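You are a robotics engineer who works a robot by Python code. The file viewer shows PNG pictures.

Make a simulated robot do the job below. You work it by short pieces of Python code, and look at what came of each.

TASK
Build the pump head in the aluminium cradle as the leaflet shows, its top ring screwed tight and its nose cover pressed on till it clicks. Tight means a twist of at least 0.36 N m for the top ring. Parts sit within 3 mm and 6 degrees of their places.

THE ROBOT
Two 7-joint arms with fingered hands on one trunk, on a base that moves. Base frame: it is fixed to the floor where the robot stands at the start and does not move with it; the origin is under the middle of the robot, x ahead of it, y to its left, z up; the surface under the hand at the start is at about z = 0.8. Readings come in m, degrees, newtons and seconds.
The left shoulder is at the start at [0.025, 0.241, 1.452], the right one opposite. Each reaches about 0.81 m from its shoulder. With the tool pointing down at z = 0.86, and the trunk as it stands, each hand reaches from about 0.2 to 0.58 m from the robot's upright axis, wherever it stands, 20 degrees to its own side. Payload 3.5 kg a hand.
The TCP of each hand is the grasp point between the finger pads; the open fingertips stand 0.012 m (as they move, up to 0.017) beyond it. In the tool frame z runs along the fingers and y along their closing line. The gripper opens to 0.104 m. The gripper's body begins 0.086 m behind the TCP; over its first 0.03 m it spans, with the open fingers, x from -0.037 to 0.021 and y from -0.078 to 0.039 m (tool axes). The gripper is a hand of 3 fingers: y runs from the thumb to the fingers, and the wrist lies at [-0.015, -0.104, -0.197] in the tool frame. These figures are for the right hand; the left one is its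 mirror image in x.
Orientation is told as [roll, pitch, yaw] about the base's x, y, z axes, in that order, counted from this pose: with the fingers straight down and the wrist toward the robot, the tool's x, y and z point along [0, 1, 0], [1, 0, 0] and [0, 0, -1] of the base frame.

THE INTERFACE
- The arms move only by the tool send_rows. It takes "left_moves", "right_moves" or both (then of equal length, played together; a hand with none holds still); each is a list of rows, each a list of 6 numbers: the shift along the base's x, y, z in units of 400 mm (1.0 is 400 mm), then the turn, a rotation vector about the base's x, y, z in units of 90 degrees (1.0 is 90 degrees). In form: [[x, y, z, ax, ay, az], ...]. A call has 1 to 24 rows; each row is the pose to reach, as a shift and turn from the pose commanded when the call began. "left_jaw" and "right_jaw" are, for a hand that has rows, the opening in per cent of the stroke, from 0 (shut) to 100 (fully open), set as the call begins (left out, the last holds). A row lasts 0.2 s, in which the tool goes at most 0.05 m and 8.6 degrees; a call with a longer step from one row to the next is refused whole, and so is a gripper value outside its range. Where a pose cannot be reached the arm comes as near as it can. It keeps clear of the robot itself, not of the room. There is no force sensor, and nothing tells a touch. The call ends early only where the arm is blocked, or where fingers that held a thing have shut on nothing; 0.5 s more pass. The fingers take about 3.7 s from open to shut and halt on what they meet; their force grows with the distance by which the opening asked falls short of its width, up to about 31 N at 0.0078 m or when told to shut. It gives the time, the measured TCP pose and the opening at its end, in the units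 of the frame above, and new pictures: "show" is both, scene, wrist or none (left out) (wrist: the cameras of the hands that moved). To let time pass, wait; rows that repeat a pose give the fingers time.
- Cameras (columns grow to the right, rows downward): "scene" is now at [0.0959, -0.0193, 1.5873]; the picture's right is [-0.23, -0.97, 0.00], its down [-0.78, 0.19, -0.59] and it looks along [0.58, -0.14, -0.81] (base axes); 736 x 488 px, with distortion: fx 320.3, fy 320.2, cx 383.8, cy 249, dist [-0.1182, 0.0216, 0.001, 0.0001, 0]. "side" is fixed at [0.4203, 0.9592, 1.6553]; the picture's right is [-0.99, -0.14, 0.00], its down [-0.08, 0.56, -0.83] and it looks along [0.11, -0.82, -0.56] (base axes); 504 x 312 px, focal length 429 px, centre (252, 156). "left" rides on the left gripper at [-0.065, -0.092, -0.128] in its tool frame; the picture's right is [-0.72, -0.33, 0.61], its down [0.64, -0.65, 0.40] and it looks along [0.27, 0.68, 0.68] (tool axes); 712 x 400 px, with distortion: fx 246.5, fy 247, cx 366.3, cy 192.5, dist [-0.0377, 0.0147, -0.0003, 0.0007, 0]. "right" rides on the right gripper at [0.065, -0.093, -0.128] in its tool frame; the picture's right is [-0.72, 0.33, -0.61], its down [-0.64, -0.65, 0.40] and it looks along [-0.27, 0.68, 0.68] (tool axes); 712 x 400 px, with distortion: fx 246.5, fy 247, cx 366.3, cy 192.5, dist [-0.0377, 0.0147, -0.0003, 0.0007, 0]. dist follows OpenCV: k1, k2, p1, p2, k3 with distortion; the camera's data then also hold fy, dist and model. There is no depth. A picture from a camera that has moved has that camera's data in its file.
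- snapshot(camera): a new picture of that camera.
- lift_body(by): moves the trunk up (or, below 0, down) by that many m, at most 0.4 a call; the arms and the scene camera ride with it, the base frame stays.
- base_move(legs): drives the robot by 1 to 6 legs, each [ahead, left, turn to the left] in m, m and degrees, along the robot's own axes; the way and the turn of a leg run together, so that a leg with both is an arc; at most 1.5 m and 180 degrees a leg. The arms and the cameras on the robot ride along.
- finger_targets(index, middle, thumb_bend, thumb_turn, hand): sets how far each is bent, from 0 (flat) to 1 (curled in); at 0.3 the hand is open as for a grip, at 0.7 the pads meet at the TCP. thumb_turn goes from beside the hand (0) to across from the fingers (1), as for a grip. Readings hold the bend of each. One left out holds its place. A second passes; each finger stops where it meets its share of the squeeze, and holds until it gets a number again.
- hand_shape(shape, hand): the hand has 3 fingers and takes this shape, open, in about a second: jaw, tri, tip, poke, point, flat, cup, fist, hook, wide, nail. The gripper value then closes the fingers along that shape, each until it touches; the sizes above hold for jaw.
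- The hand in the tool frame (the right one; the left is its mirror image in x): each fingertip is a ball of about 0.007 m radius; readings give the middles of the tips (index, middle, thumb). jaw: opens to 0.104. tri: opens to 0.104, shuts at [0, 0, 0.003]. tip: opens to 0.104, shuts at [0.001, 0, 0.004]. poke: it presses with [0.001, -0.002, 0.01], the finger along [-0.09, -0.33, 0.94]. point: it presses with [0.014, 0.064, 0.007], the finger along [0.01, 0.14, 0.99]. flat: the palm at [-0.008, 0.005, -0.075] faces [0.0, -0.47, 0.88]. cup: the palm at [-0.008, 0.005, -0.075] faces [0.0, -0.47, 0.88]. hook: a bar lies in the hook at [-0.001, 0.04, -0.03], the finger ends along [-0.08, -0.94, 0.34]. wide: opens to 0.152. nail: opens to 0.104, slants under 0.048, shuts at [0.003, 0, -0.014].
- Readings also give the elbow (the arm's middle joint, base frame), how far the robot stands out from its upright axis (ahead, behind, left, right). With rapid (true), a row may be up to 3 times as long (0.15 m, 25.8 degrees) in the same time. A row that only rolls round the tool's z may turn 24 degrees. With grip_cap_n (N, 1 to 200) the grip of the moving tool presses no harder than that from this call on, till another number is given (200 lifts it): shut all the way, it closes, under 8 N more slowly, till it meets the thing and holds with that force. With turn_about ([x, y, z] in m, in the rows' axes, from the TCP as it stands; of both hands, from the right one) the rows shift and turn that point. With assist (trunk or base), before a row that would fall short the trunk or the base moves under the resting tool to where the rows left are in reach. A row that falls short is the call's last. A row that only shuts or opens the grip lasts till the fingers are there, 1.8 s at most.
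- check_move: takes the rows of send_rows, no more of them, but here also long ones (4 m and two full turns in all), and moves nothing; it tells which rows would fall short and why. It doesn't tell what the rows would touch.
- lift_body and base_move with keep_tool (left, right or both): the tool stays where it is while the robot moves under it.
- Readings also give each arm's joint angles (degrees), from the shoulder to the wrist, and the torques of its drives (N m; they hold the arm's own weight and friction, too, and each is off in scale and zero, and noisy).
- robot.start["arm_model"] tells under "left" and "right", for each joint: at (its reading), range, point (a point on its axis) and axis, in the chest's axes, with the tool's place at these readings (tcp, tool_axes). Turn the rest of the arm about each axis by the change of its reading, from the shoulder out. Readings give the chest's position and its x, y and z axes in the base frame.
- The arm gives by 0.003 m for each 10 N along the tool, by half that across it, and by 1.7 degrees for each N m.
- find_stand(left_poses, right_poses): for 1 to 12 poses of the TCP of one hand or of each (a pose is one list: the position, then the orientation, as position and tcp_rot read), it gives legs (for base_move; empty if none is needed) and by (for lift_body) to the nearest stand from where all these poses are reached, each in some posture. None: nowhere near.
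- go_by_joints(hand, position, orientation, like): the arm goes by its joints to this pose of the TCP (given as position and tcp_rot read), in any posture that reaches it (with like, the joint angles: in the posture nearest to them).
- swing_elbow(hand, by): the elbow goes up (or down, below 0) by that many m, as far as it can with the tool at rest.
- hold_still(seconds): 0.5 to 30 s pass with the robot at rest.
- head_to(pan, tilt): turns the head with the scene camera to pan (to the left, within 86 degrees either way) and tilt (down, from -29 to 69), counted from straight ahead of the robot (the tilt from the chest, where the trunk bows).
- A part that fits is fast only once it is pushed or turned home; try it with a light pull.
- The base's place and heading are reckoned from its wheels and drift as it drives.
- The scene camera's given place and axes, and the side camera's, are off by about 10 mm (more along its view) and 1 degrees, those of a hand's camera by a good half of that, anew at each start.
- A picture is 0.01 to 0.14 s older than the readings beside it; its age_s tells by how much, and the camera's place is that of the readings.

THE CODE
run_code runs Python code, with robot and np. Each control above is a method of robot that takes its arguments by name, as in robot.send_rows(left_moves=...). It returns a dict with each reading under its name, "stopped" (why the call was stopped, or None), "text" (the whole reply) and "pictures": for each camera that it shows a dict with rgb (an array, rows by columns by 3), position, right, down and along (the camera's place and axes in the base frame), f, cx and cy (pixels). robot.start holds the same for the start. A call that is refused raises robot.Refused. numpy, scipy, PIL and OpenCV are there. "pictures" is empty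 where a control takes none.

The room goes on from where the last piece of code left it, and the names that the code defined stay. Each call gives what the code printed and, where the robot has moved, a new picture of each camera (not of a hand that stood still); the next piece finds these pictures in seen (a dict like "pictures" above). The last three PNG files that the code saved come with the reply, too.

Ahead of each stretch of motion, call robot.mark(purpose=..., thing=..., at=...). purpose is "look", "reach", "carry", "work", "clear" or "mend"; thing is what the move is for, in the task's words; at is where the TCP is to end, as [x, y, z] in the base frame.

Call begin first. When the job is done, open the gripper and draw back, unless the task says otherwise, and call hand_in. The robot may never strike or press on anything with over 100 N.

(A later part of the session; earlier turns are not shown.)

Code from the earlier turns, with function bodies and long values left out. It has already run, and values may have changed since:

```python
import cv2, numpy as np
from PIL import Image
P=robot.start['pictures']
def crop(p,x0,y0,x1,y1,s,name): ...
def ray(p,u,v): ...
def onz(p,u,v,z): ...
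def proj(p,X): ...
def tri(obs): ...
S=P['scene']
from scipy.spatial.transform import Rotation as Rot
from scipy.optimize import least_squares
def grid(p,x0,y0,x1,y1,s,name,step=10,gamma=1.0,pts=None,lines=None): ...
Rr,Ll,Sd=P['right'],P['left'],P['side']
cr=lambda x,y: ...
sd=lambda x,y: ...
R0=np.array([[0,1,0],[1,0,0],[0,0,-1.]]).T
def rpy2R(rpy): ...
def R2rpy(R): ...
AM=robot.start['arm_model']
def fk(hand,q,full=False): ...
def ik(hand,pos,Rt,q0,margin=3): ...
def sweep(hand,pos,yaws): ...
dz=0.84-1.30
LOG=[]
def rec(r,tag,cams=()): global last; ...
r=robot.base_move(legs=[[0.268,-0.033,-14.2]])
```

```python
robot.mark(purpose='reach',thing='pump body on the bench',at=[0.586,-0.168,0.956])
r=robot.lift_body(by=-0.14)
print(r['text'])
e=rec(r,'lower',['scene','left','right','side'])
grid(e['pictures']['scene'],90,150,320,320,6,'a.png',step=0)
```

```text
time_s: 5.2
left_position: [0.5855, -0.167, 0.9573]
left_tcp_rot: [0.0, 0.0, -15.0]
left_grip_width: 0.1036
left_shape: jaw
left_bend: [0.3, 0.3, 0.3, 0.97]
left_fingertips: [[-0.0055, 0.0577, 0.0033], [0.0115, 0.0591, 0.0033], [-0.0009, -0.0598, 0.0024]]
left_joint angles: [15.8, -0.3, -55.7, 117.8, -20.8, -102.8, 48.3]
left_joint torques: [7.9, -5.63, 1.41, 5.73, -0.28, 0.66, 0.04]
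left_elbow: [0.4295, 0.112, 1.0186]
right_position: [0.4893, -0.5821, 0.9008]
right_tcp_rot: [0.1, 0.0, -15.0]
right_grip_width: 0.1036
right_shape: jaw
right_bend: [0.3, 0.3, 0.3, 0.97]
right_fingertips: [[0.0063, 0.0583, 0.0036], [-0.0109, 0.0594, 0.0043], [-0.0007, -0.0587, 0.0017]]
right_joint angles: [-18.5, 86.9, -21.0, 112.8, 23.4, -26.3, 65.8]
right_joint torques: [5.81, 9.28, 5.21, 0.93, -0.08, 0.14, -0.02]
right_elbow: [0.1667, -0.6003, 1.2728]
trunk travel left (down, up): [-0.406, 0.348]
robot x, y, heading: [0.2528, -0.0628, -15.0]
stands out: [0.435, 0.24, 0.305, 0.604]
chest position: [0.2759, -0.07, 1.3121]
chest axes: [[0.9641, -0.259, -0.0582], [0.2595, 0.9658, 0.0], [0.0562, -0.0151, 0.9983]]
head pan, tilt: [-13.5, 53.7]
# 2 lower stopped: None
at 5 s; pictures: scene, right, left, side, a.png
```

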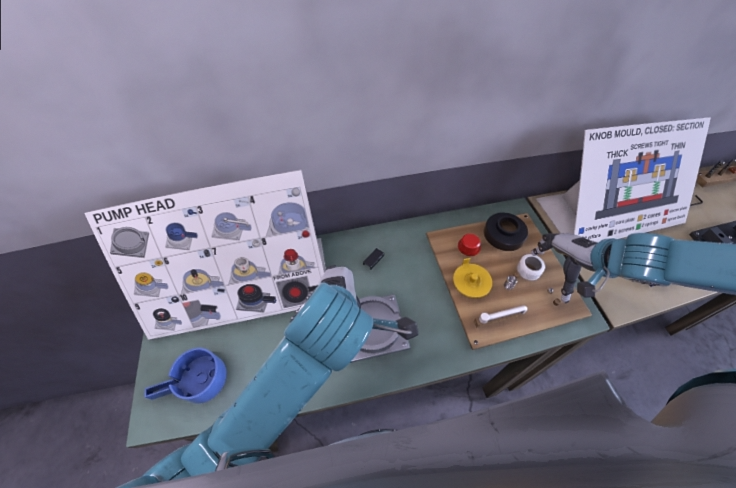

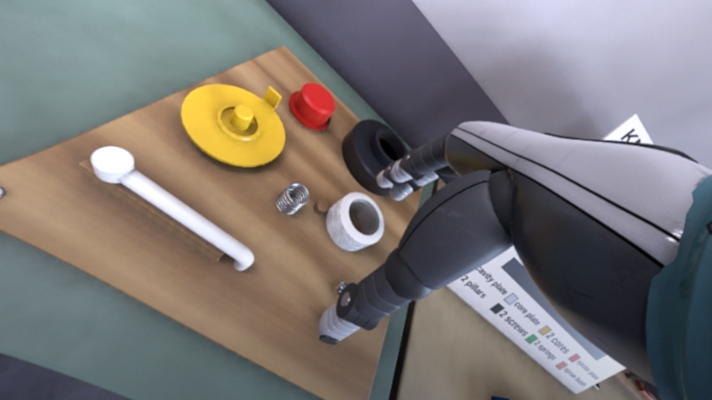

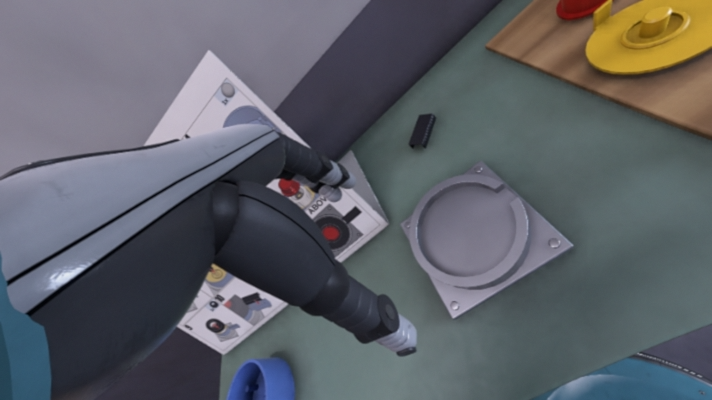

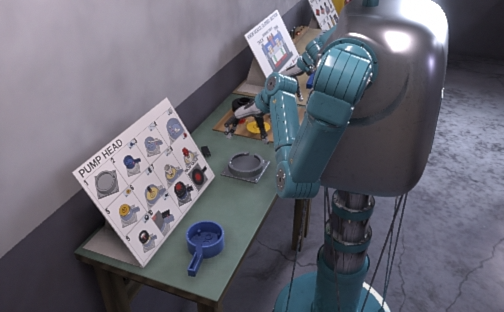

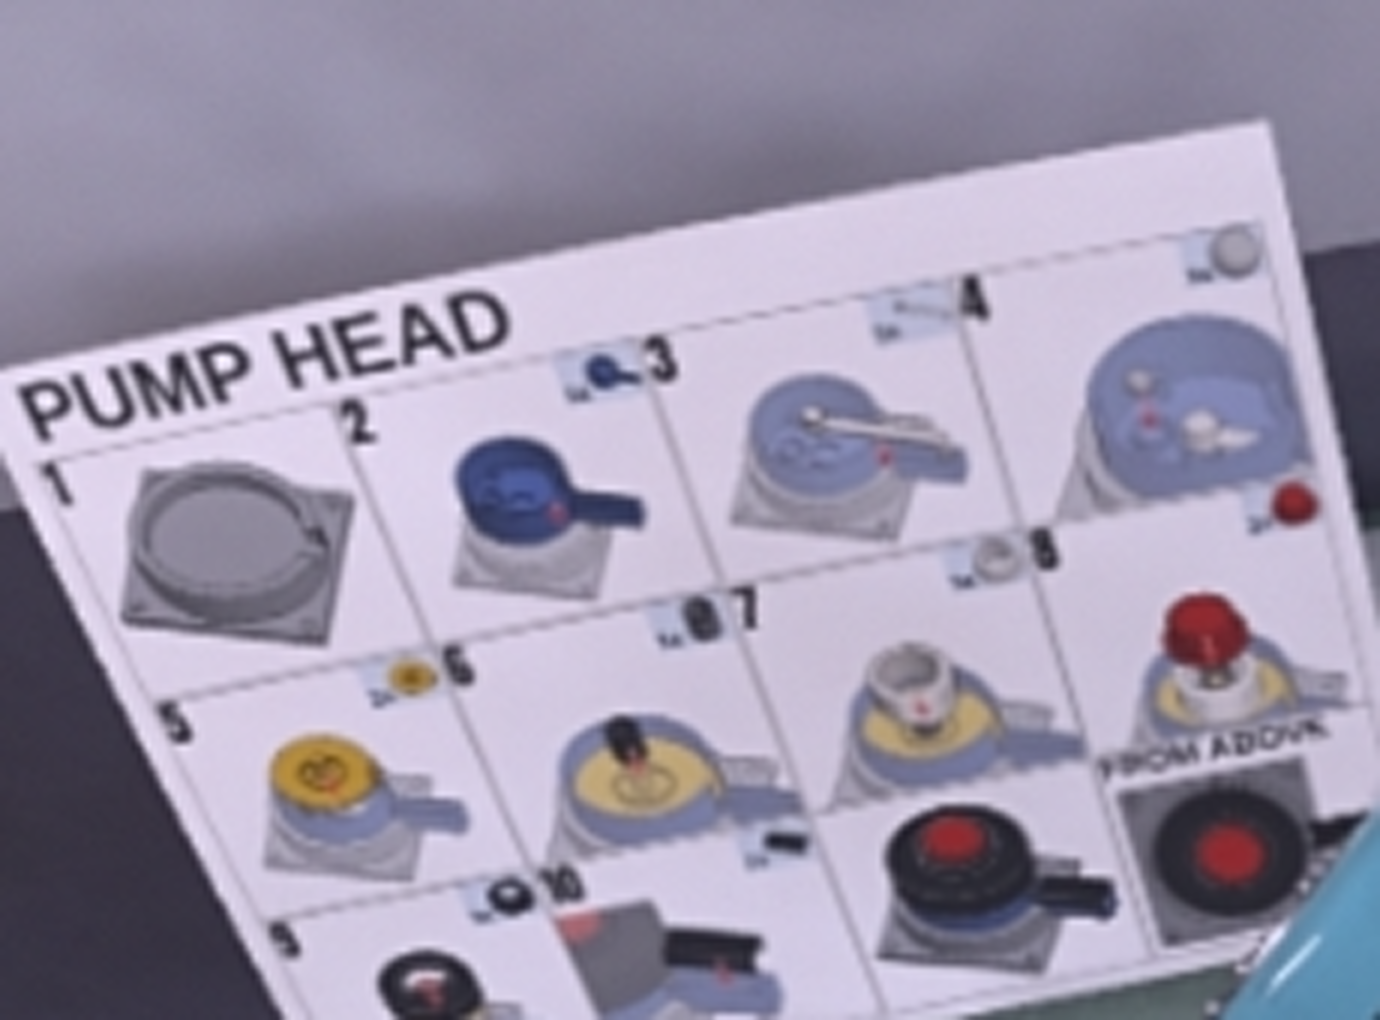

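```python
E2=LOG[2]['pictures'];E1=LOG[1]['pictures'];E0=LOG[0]['pictures']
grid(E2['right'],170,70,420,260,6,'a.png',gamma=0.8)
grid(E2['left'],390,100,590,325,6,'b.png',gamma=0.8)
grid(E2['scene'],135,280,245,410,10,'c.png',gamma=0.8)
```

```text
at 5 s; pictures: a.png, b.png, c.png
```

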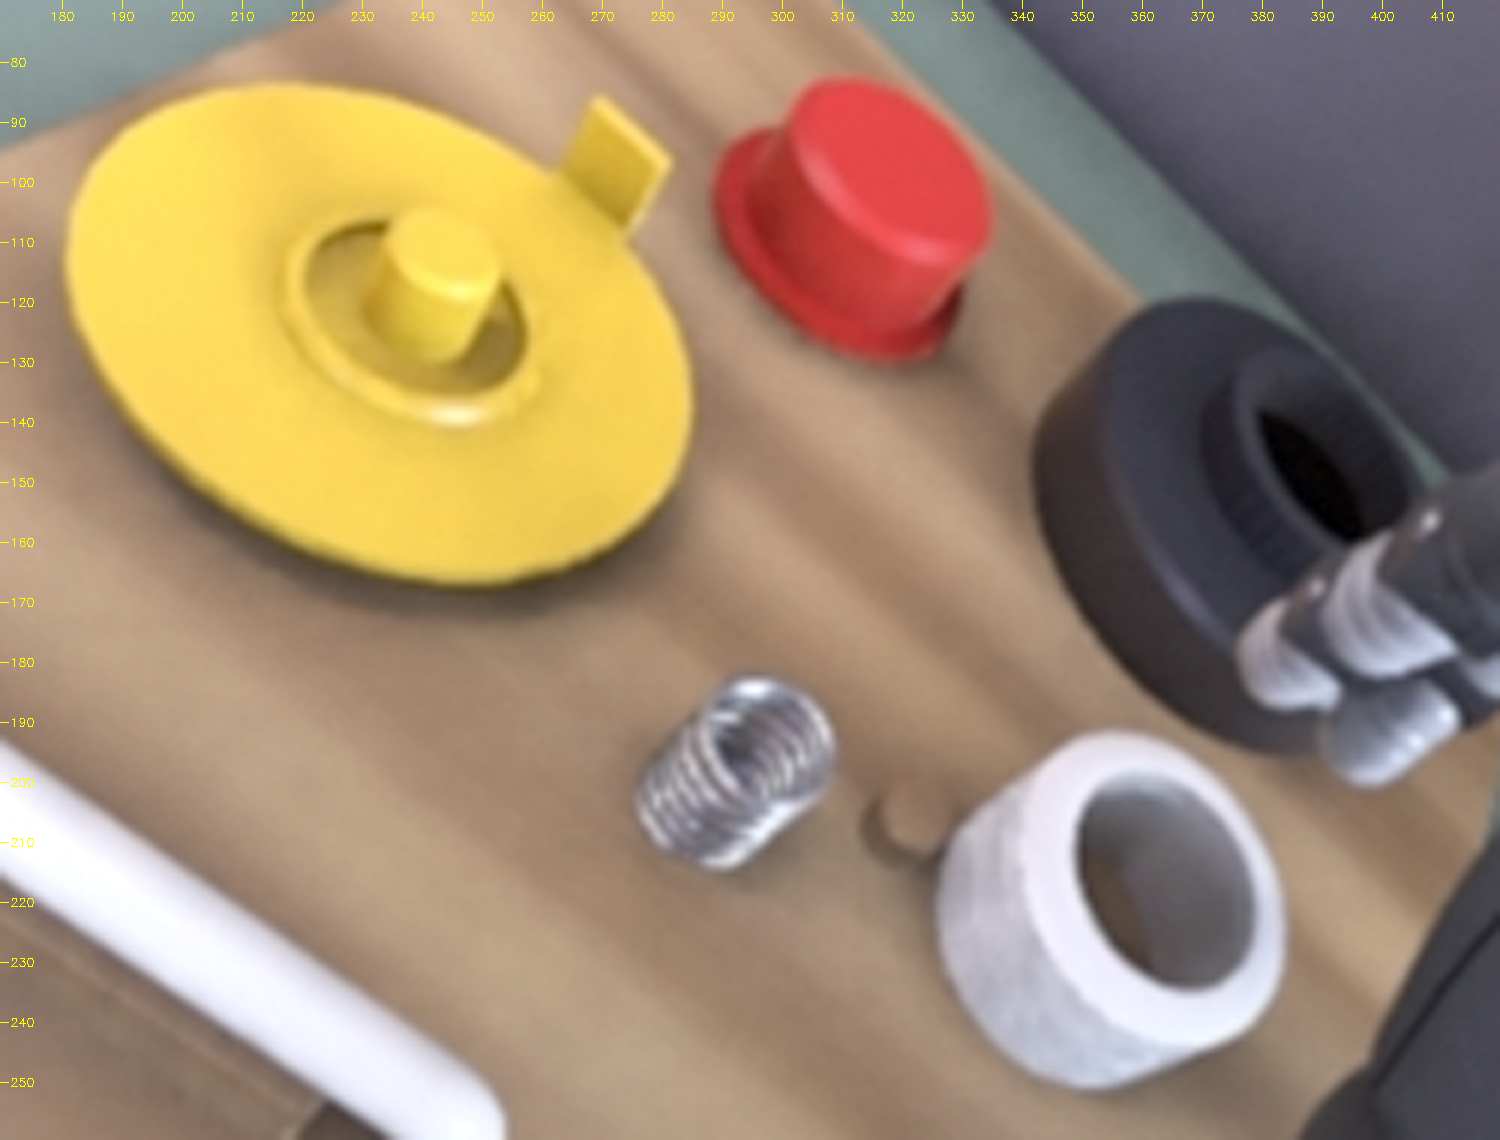

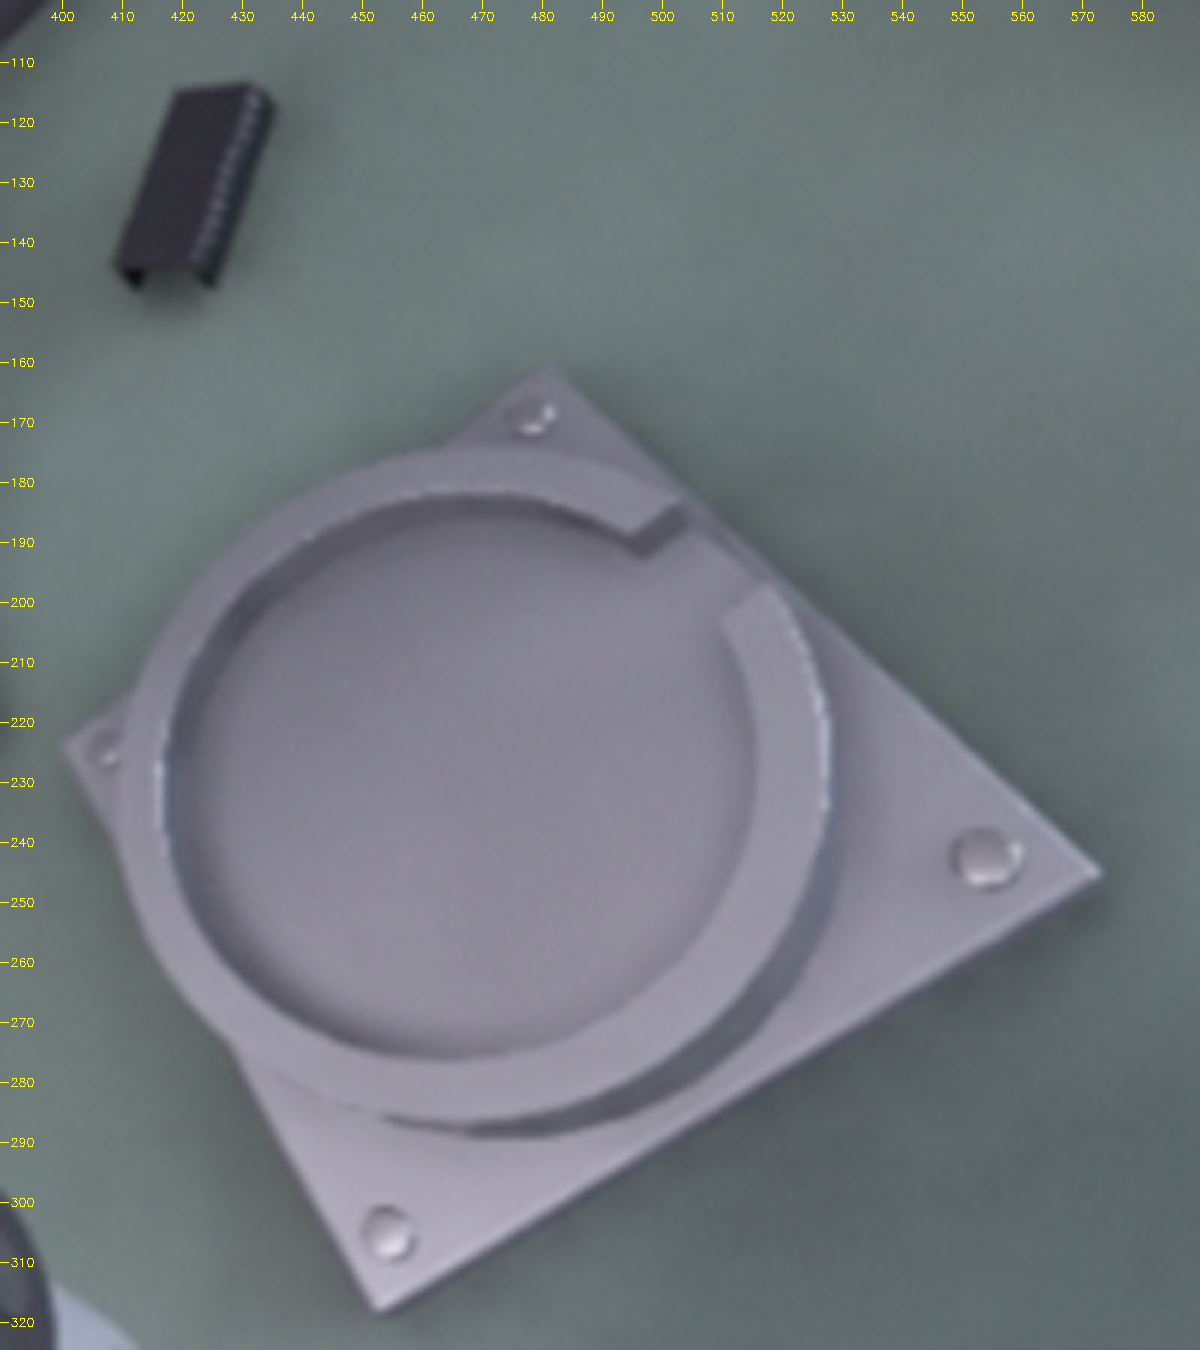

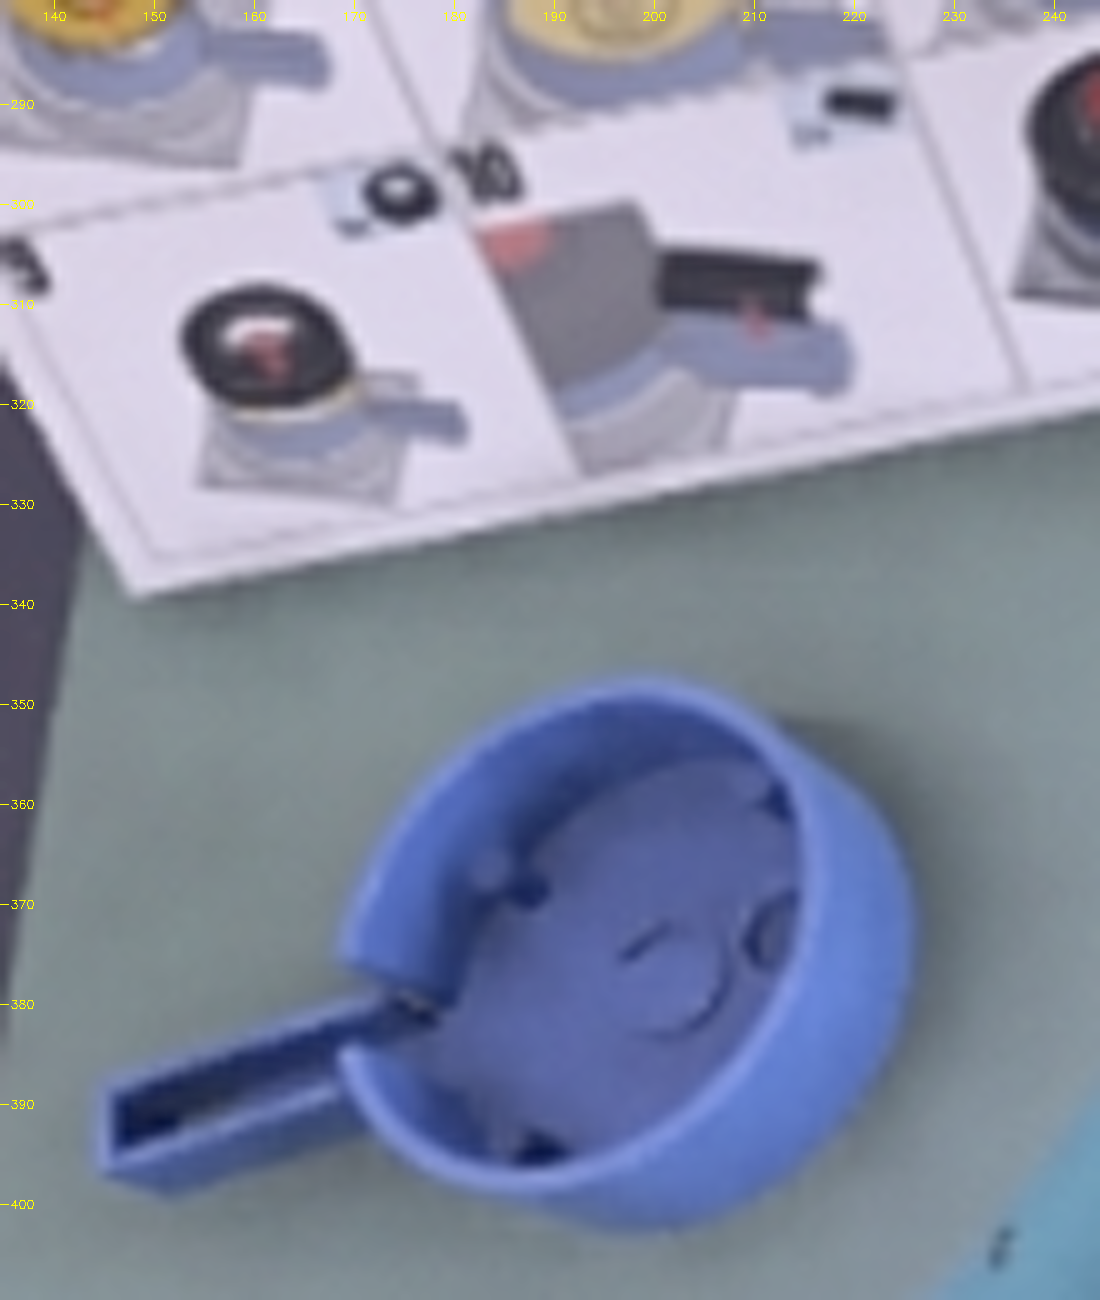

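```python
grid(E2['right'],70,135,270,280,7,'a.png',gamma=0.9)
grid(E1['right'],160,130,380,345,6,'b.png',gamma=0.8)
grid(E1['right'],0,0,190,125,7,'c.png',gamma=0.6)
```

```text
at 5 s; pictures: a.png, b.png, c.png
```

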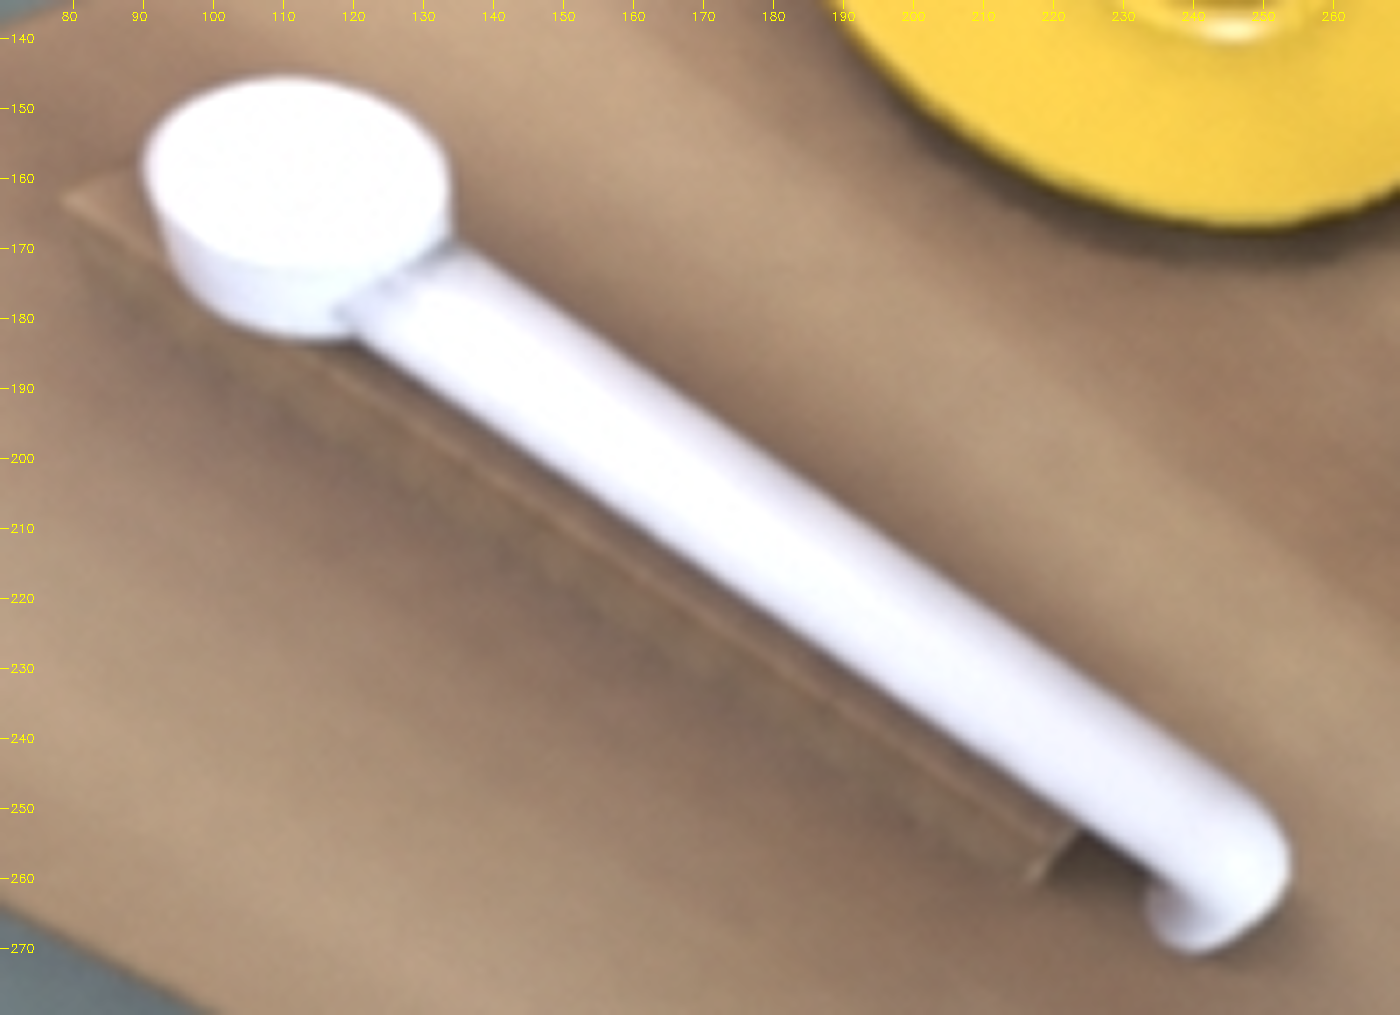

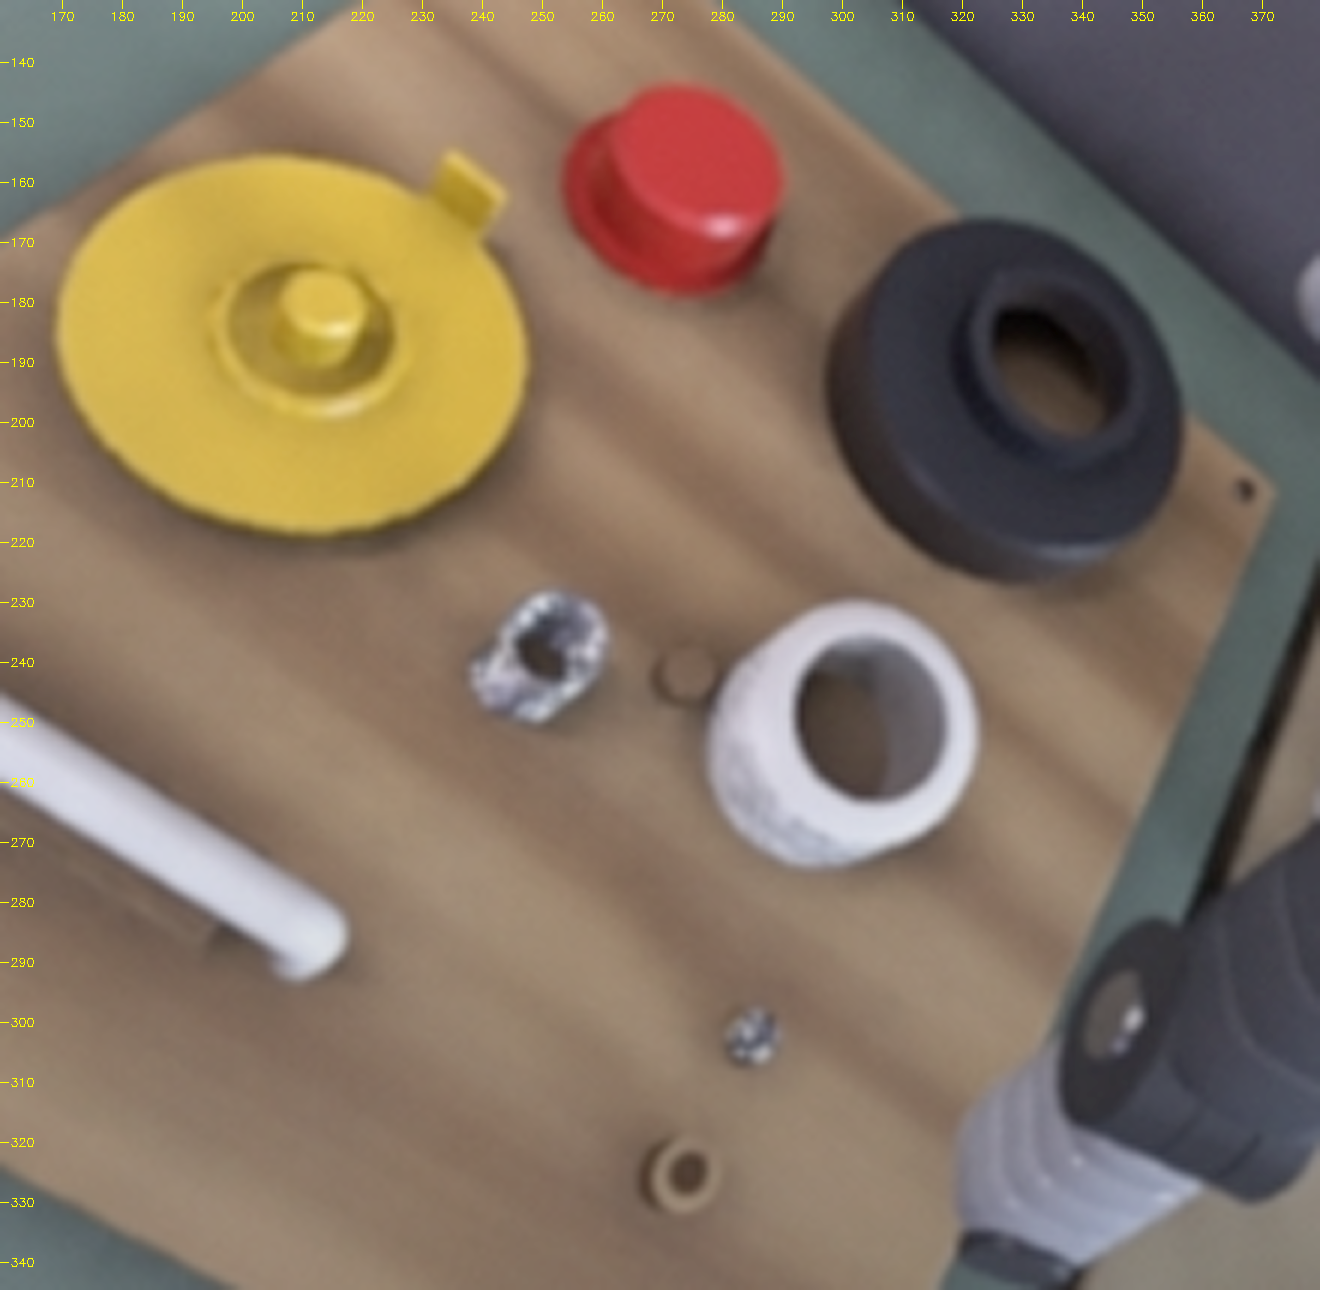

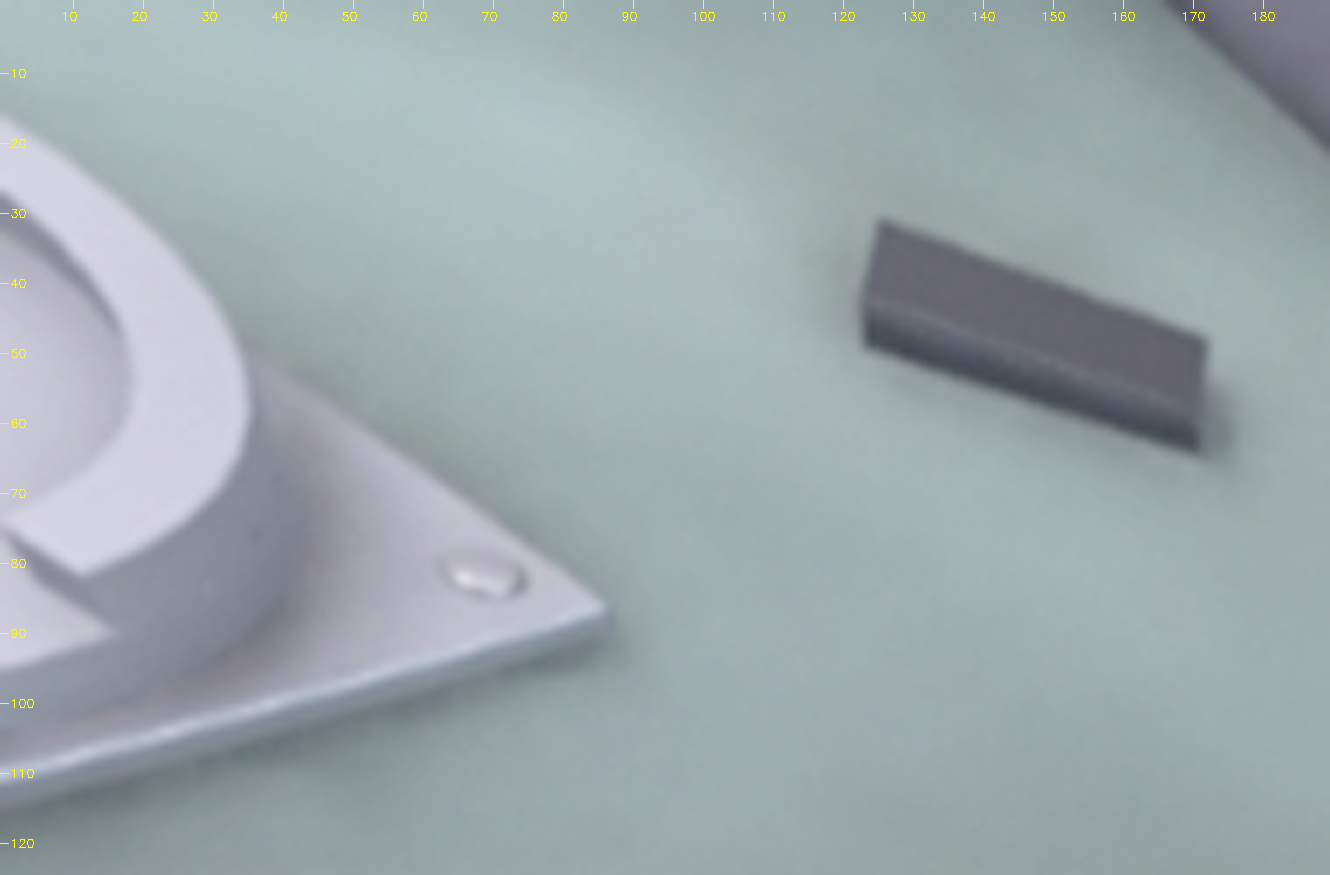

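```python
def toolpose(e,h): return np.array(e[h+'_position']),rpy2R(e[h+'_tcp_rot'])
def tipsW(e,h):
    p,R=toolpose(e,h);return p+np.array(e[h+'_fingertips'])@R.T
pts=np.r_[proj(E0['side'],tipsW(LOG[0],'left')),proj(E0['side'],tipsW(LOG[0],'right'))]
grid(E0['side'],295,15,400,135,10,'a.png',gamma=0.6,pts=pts)
grid(E0['right'],300,110,560,360,5,'b.png',gamma=0.7,pts=proj(E0['right'],tipsW(LOG[0],'right')))
grid(E1['left'],180,110,440,370,5,'c.png',gamma=0.7,pts=proj(E1['left'],tipsW(LOG[1],'left')))
```

```text
at 5 s; pictures: a.png, b.png, c.png
```

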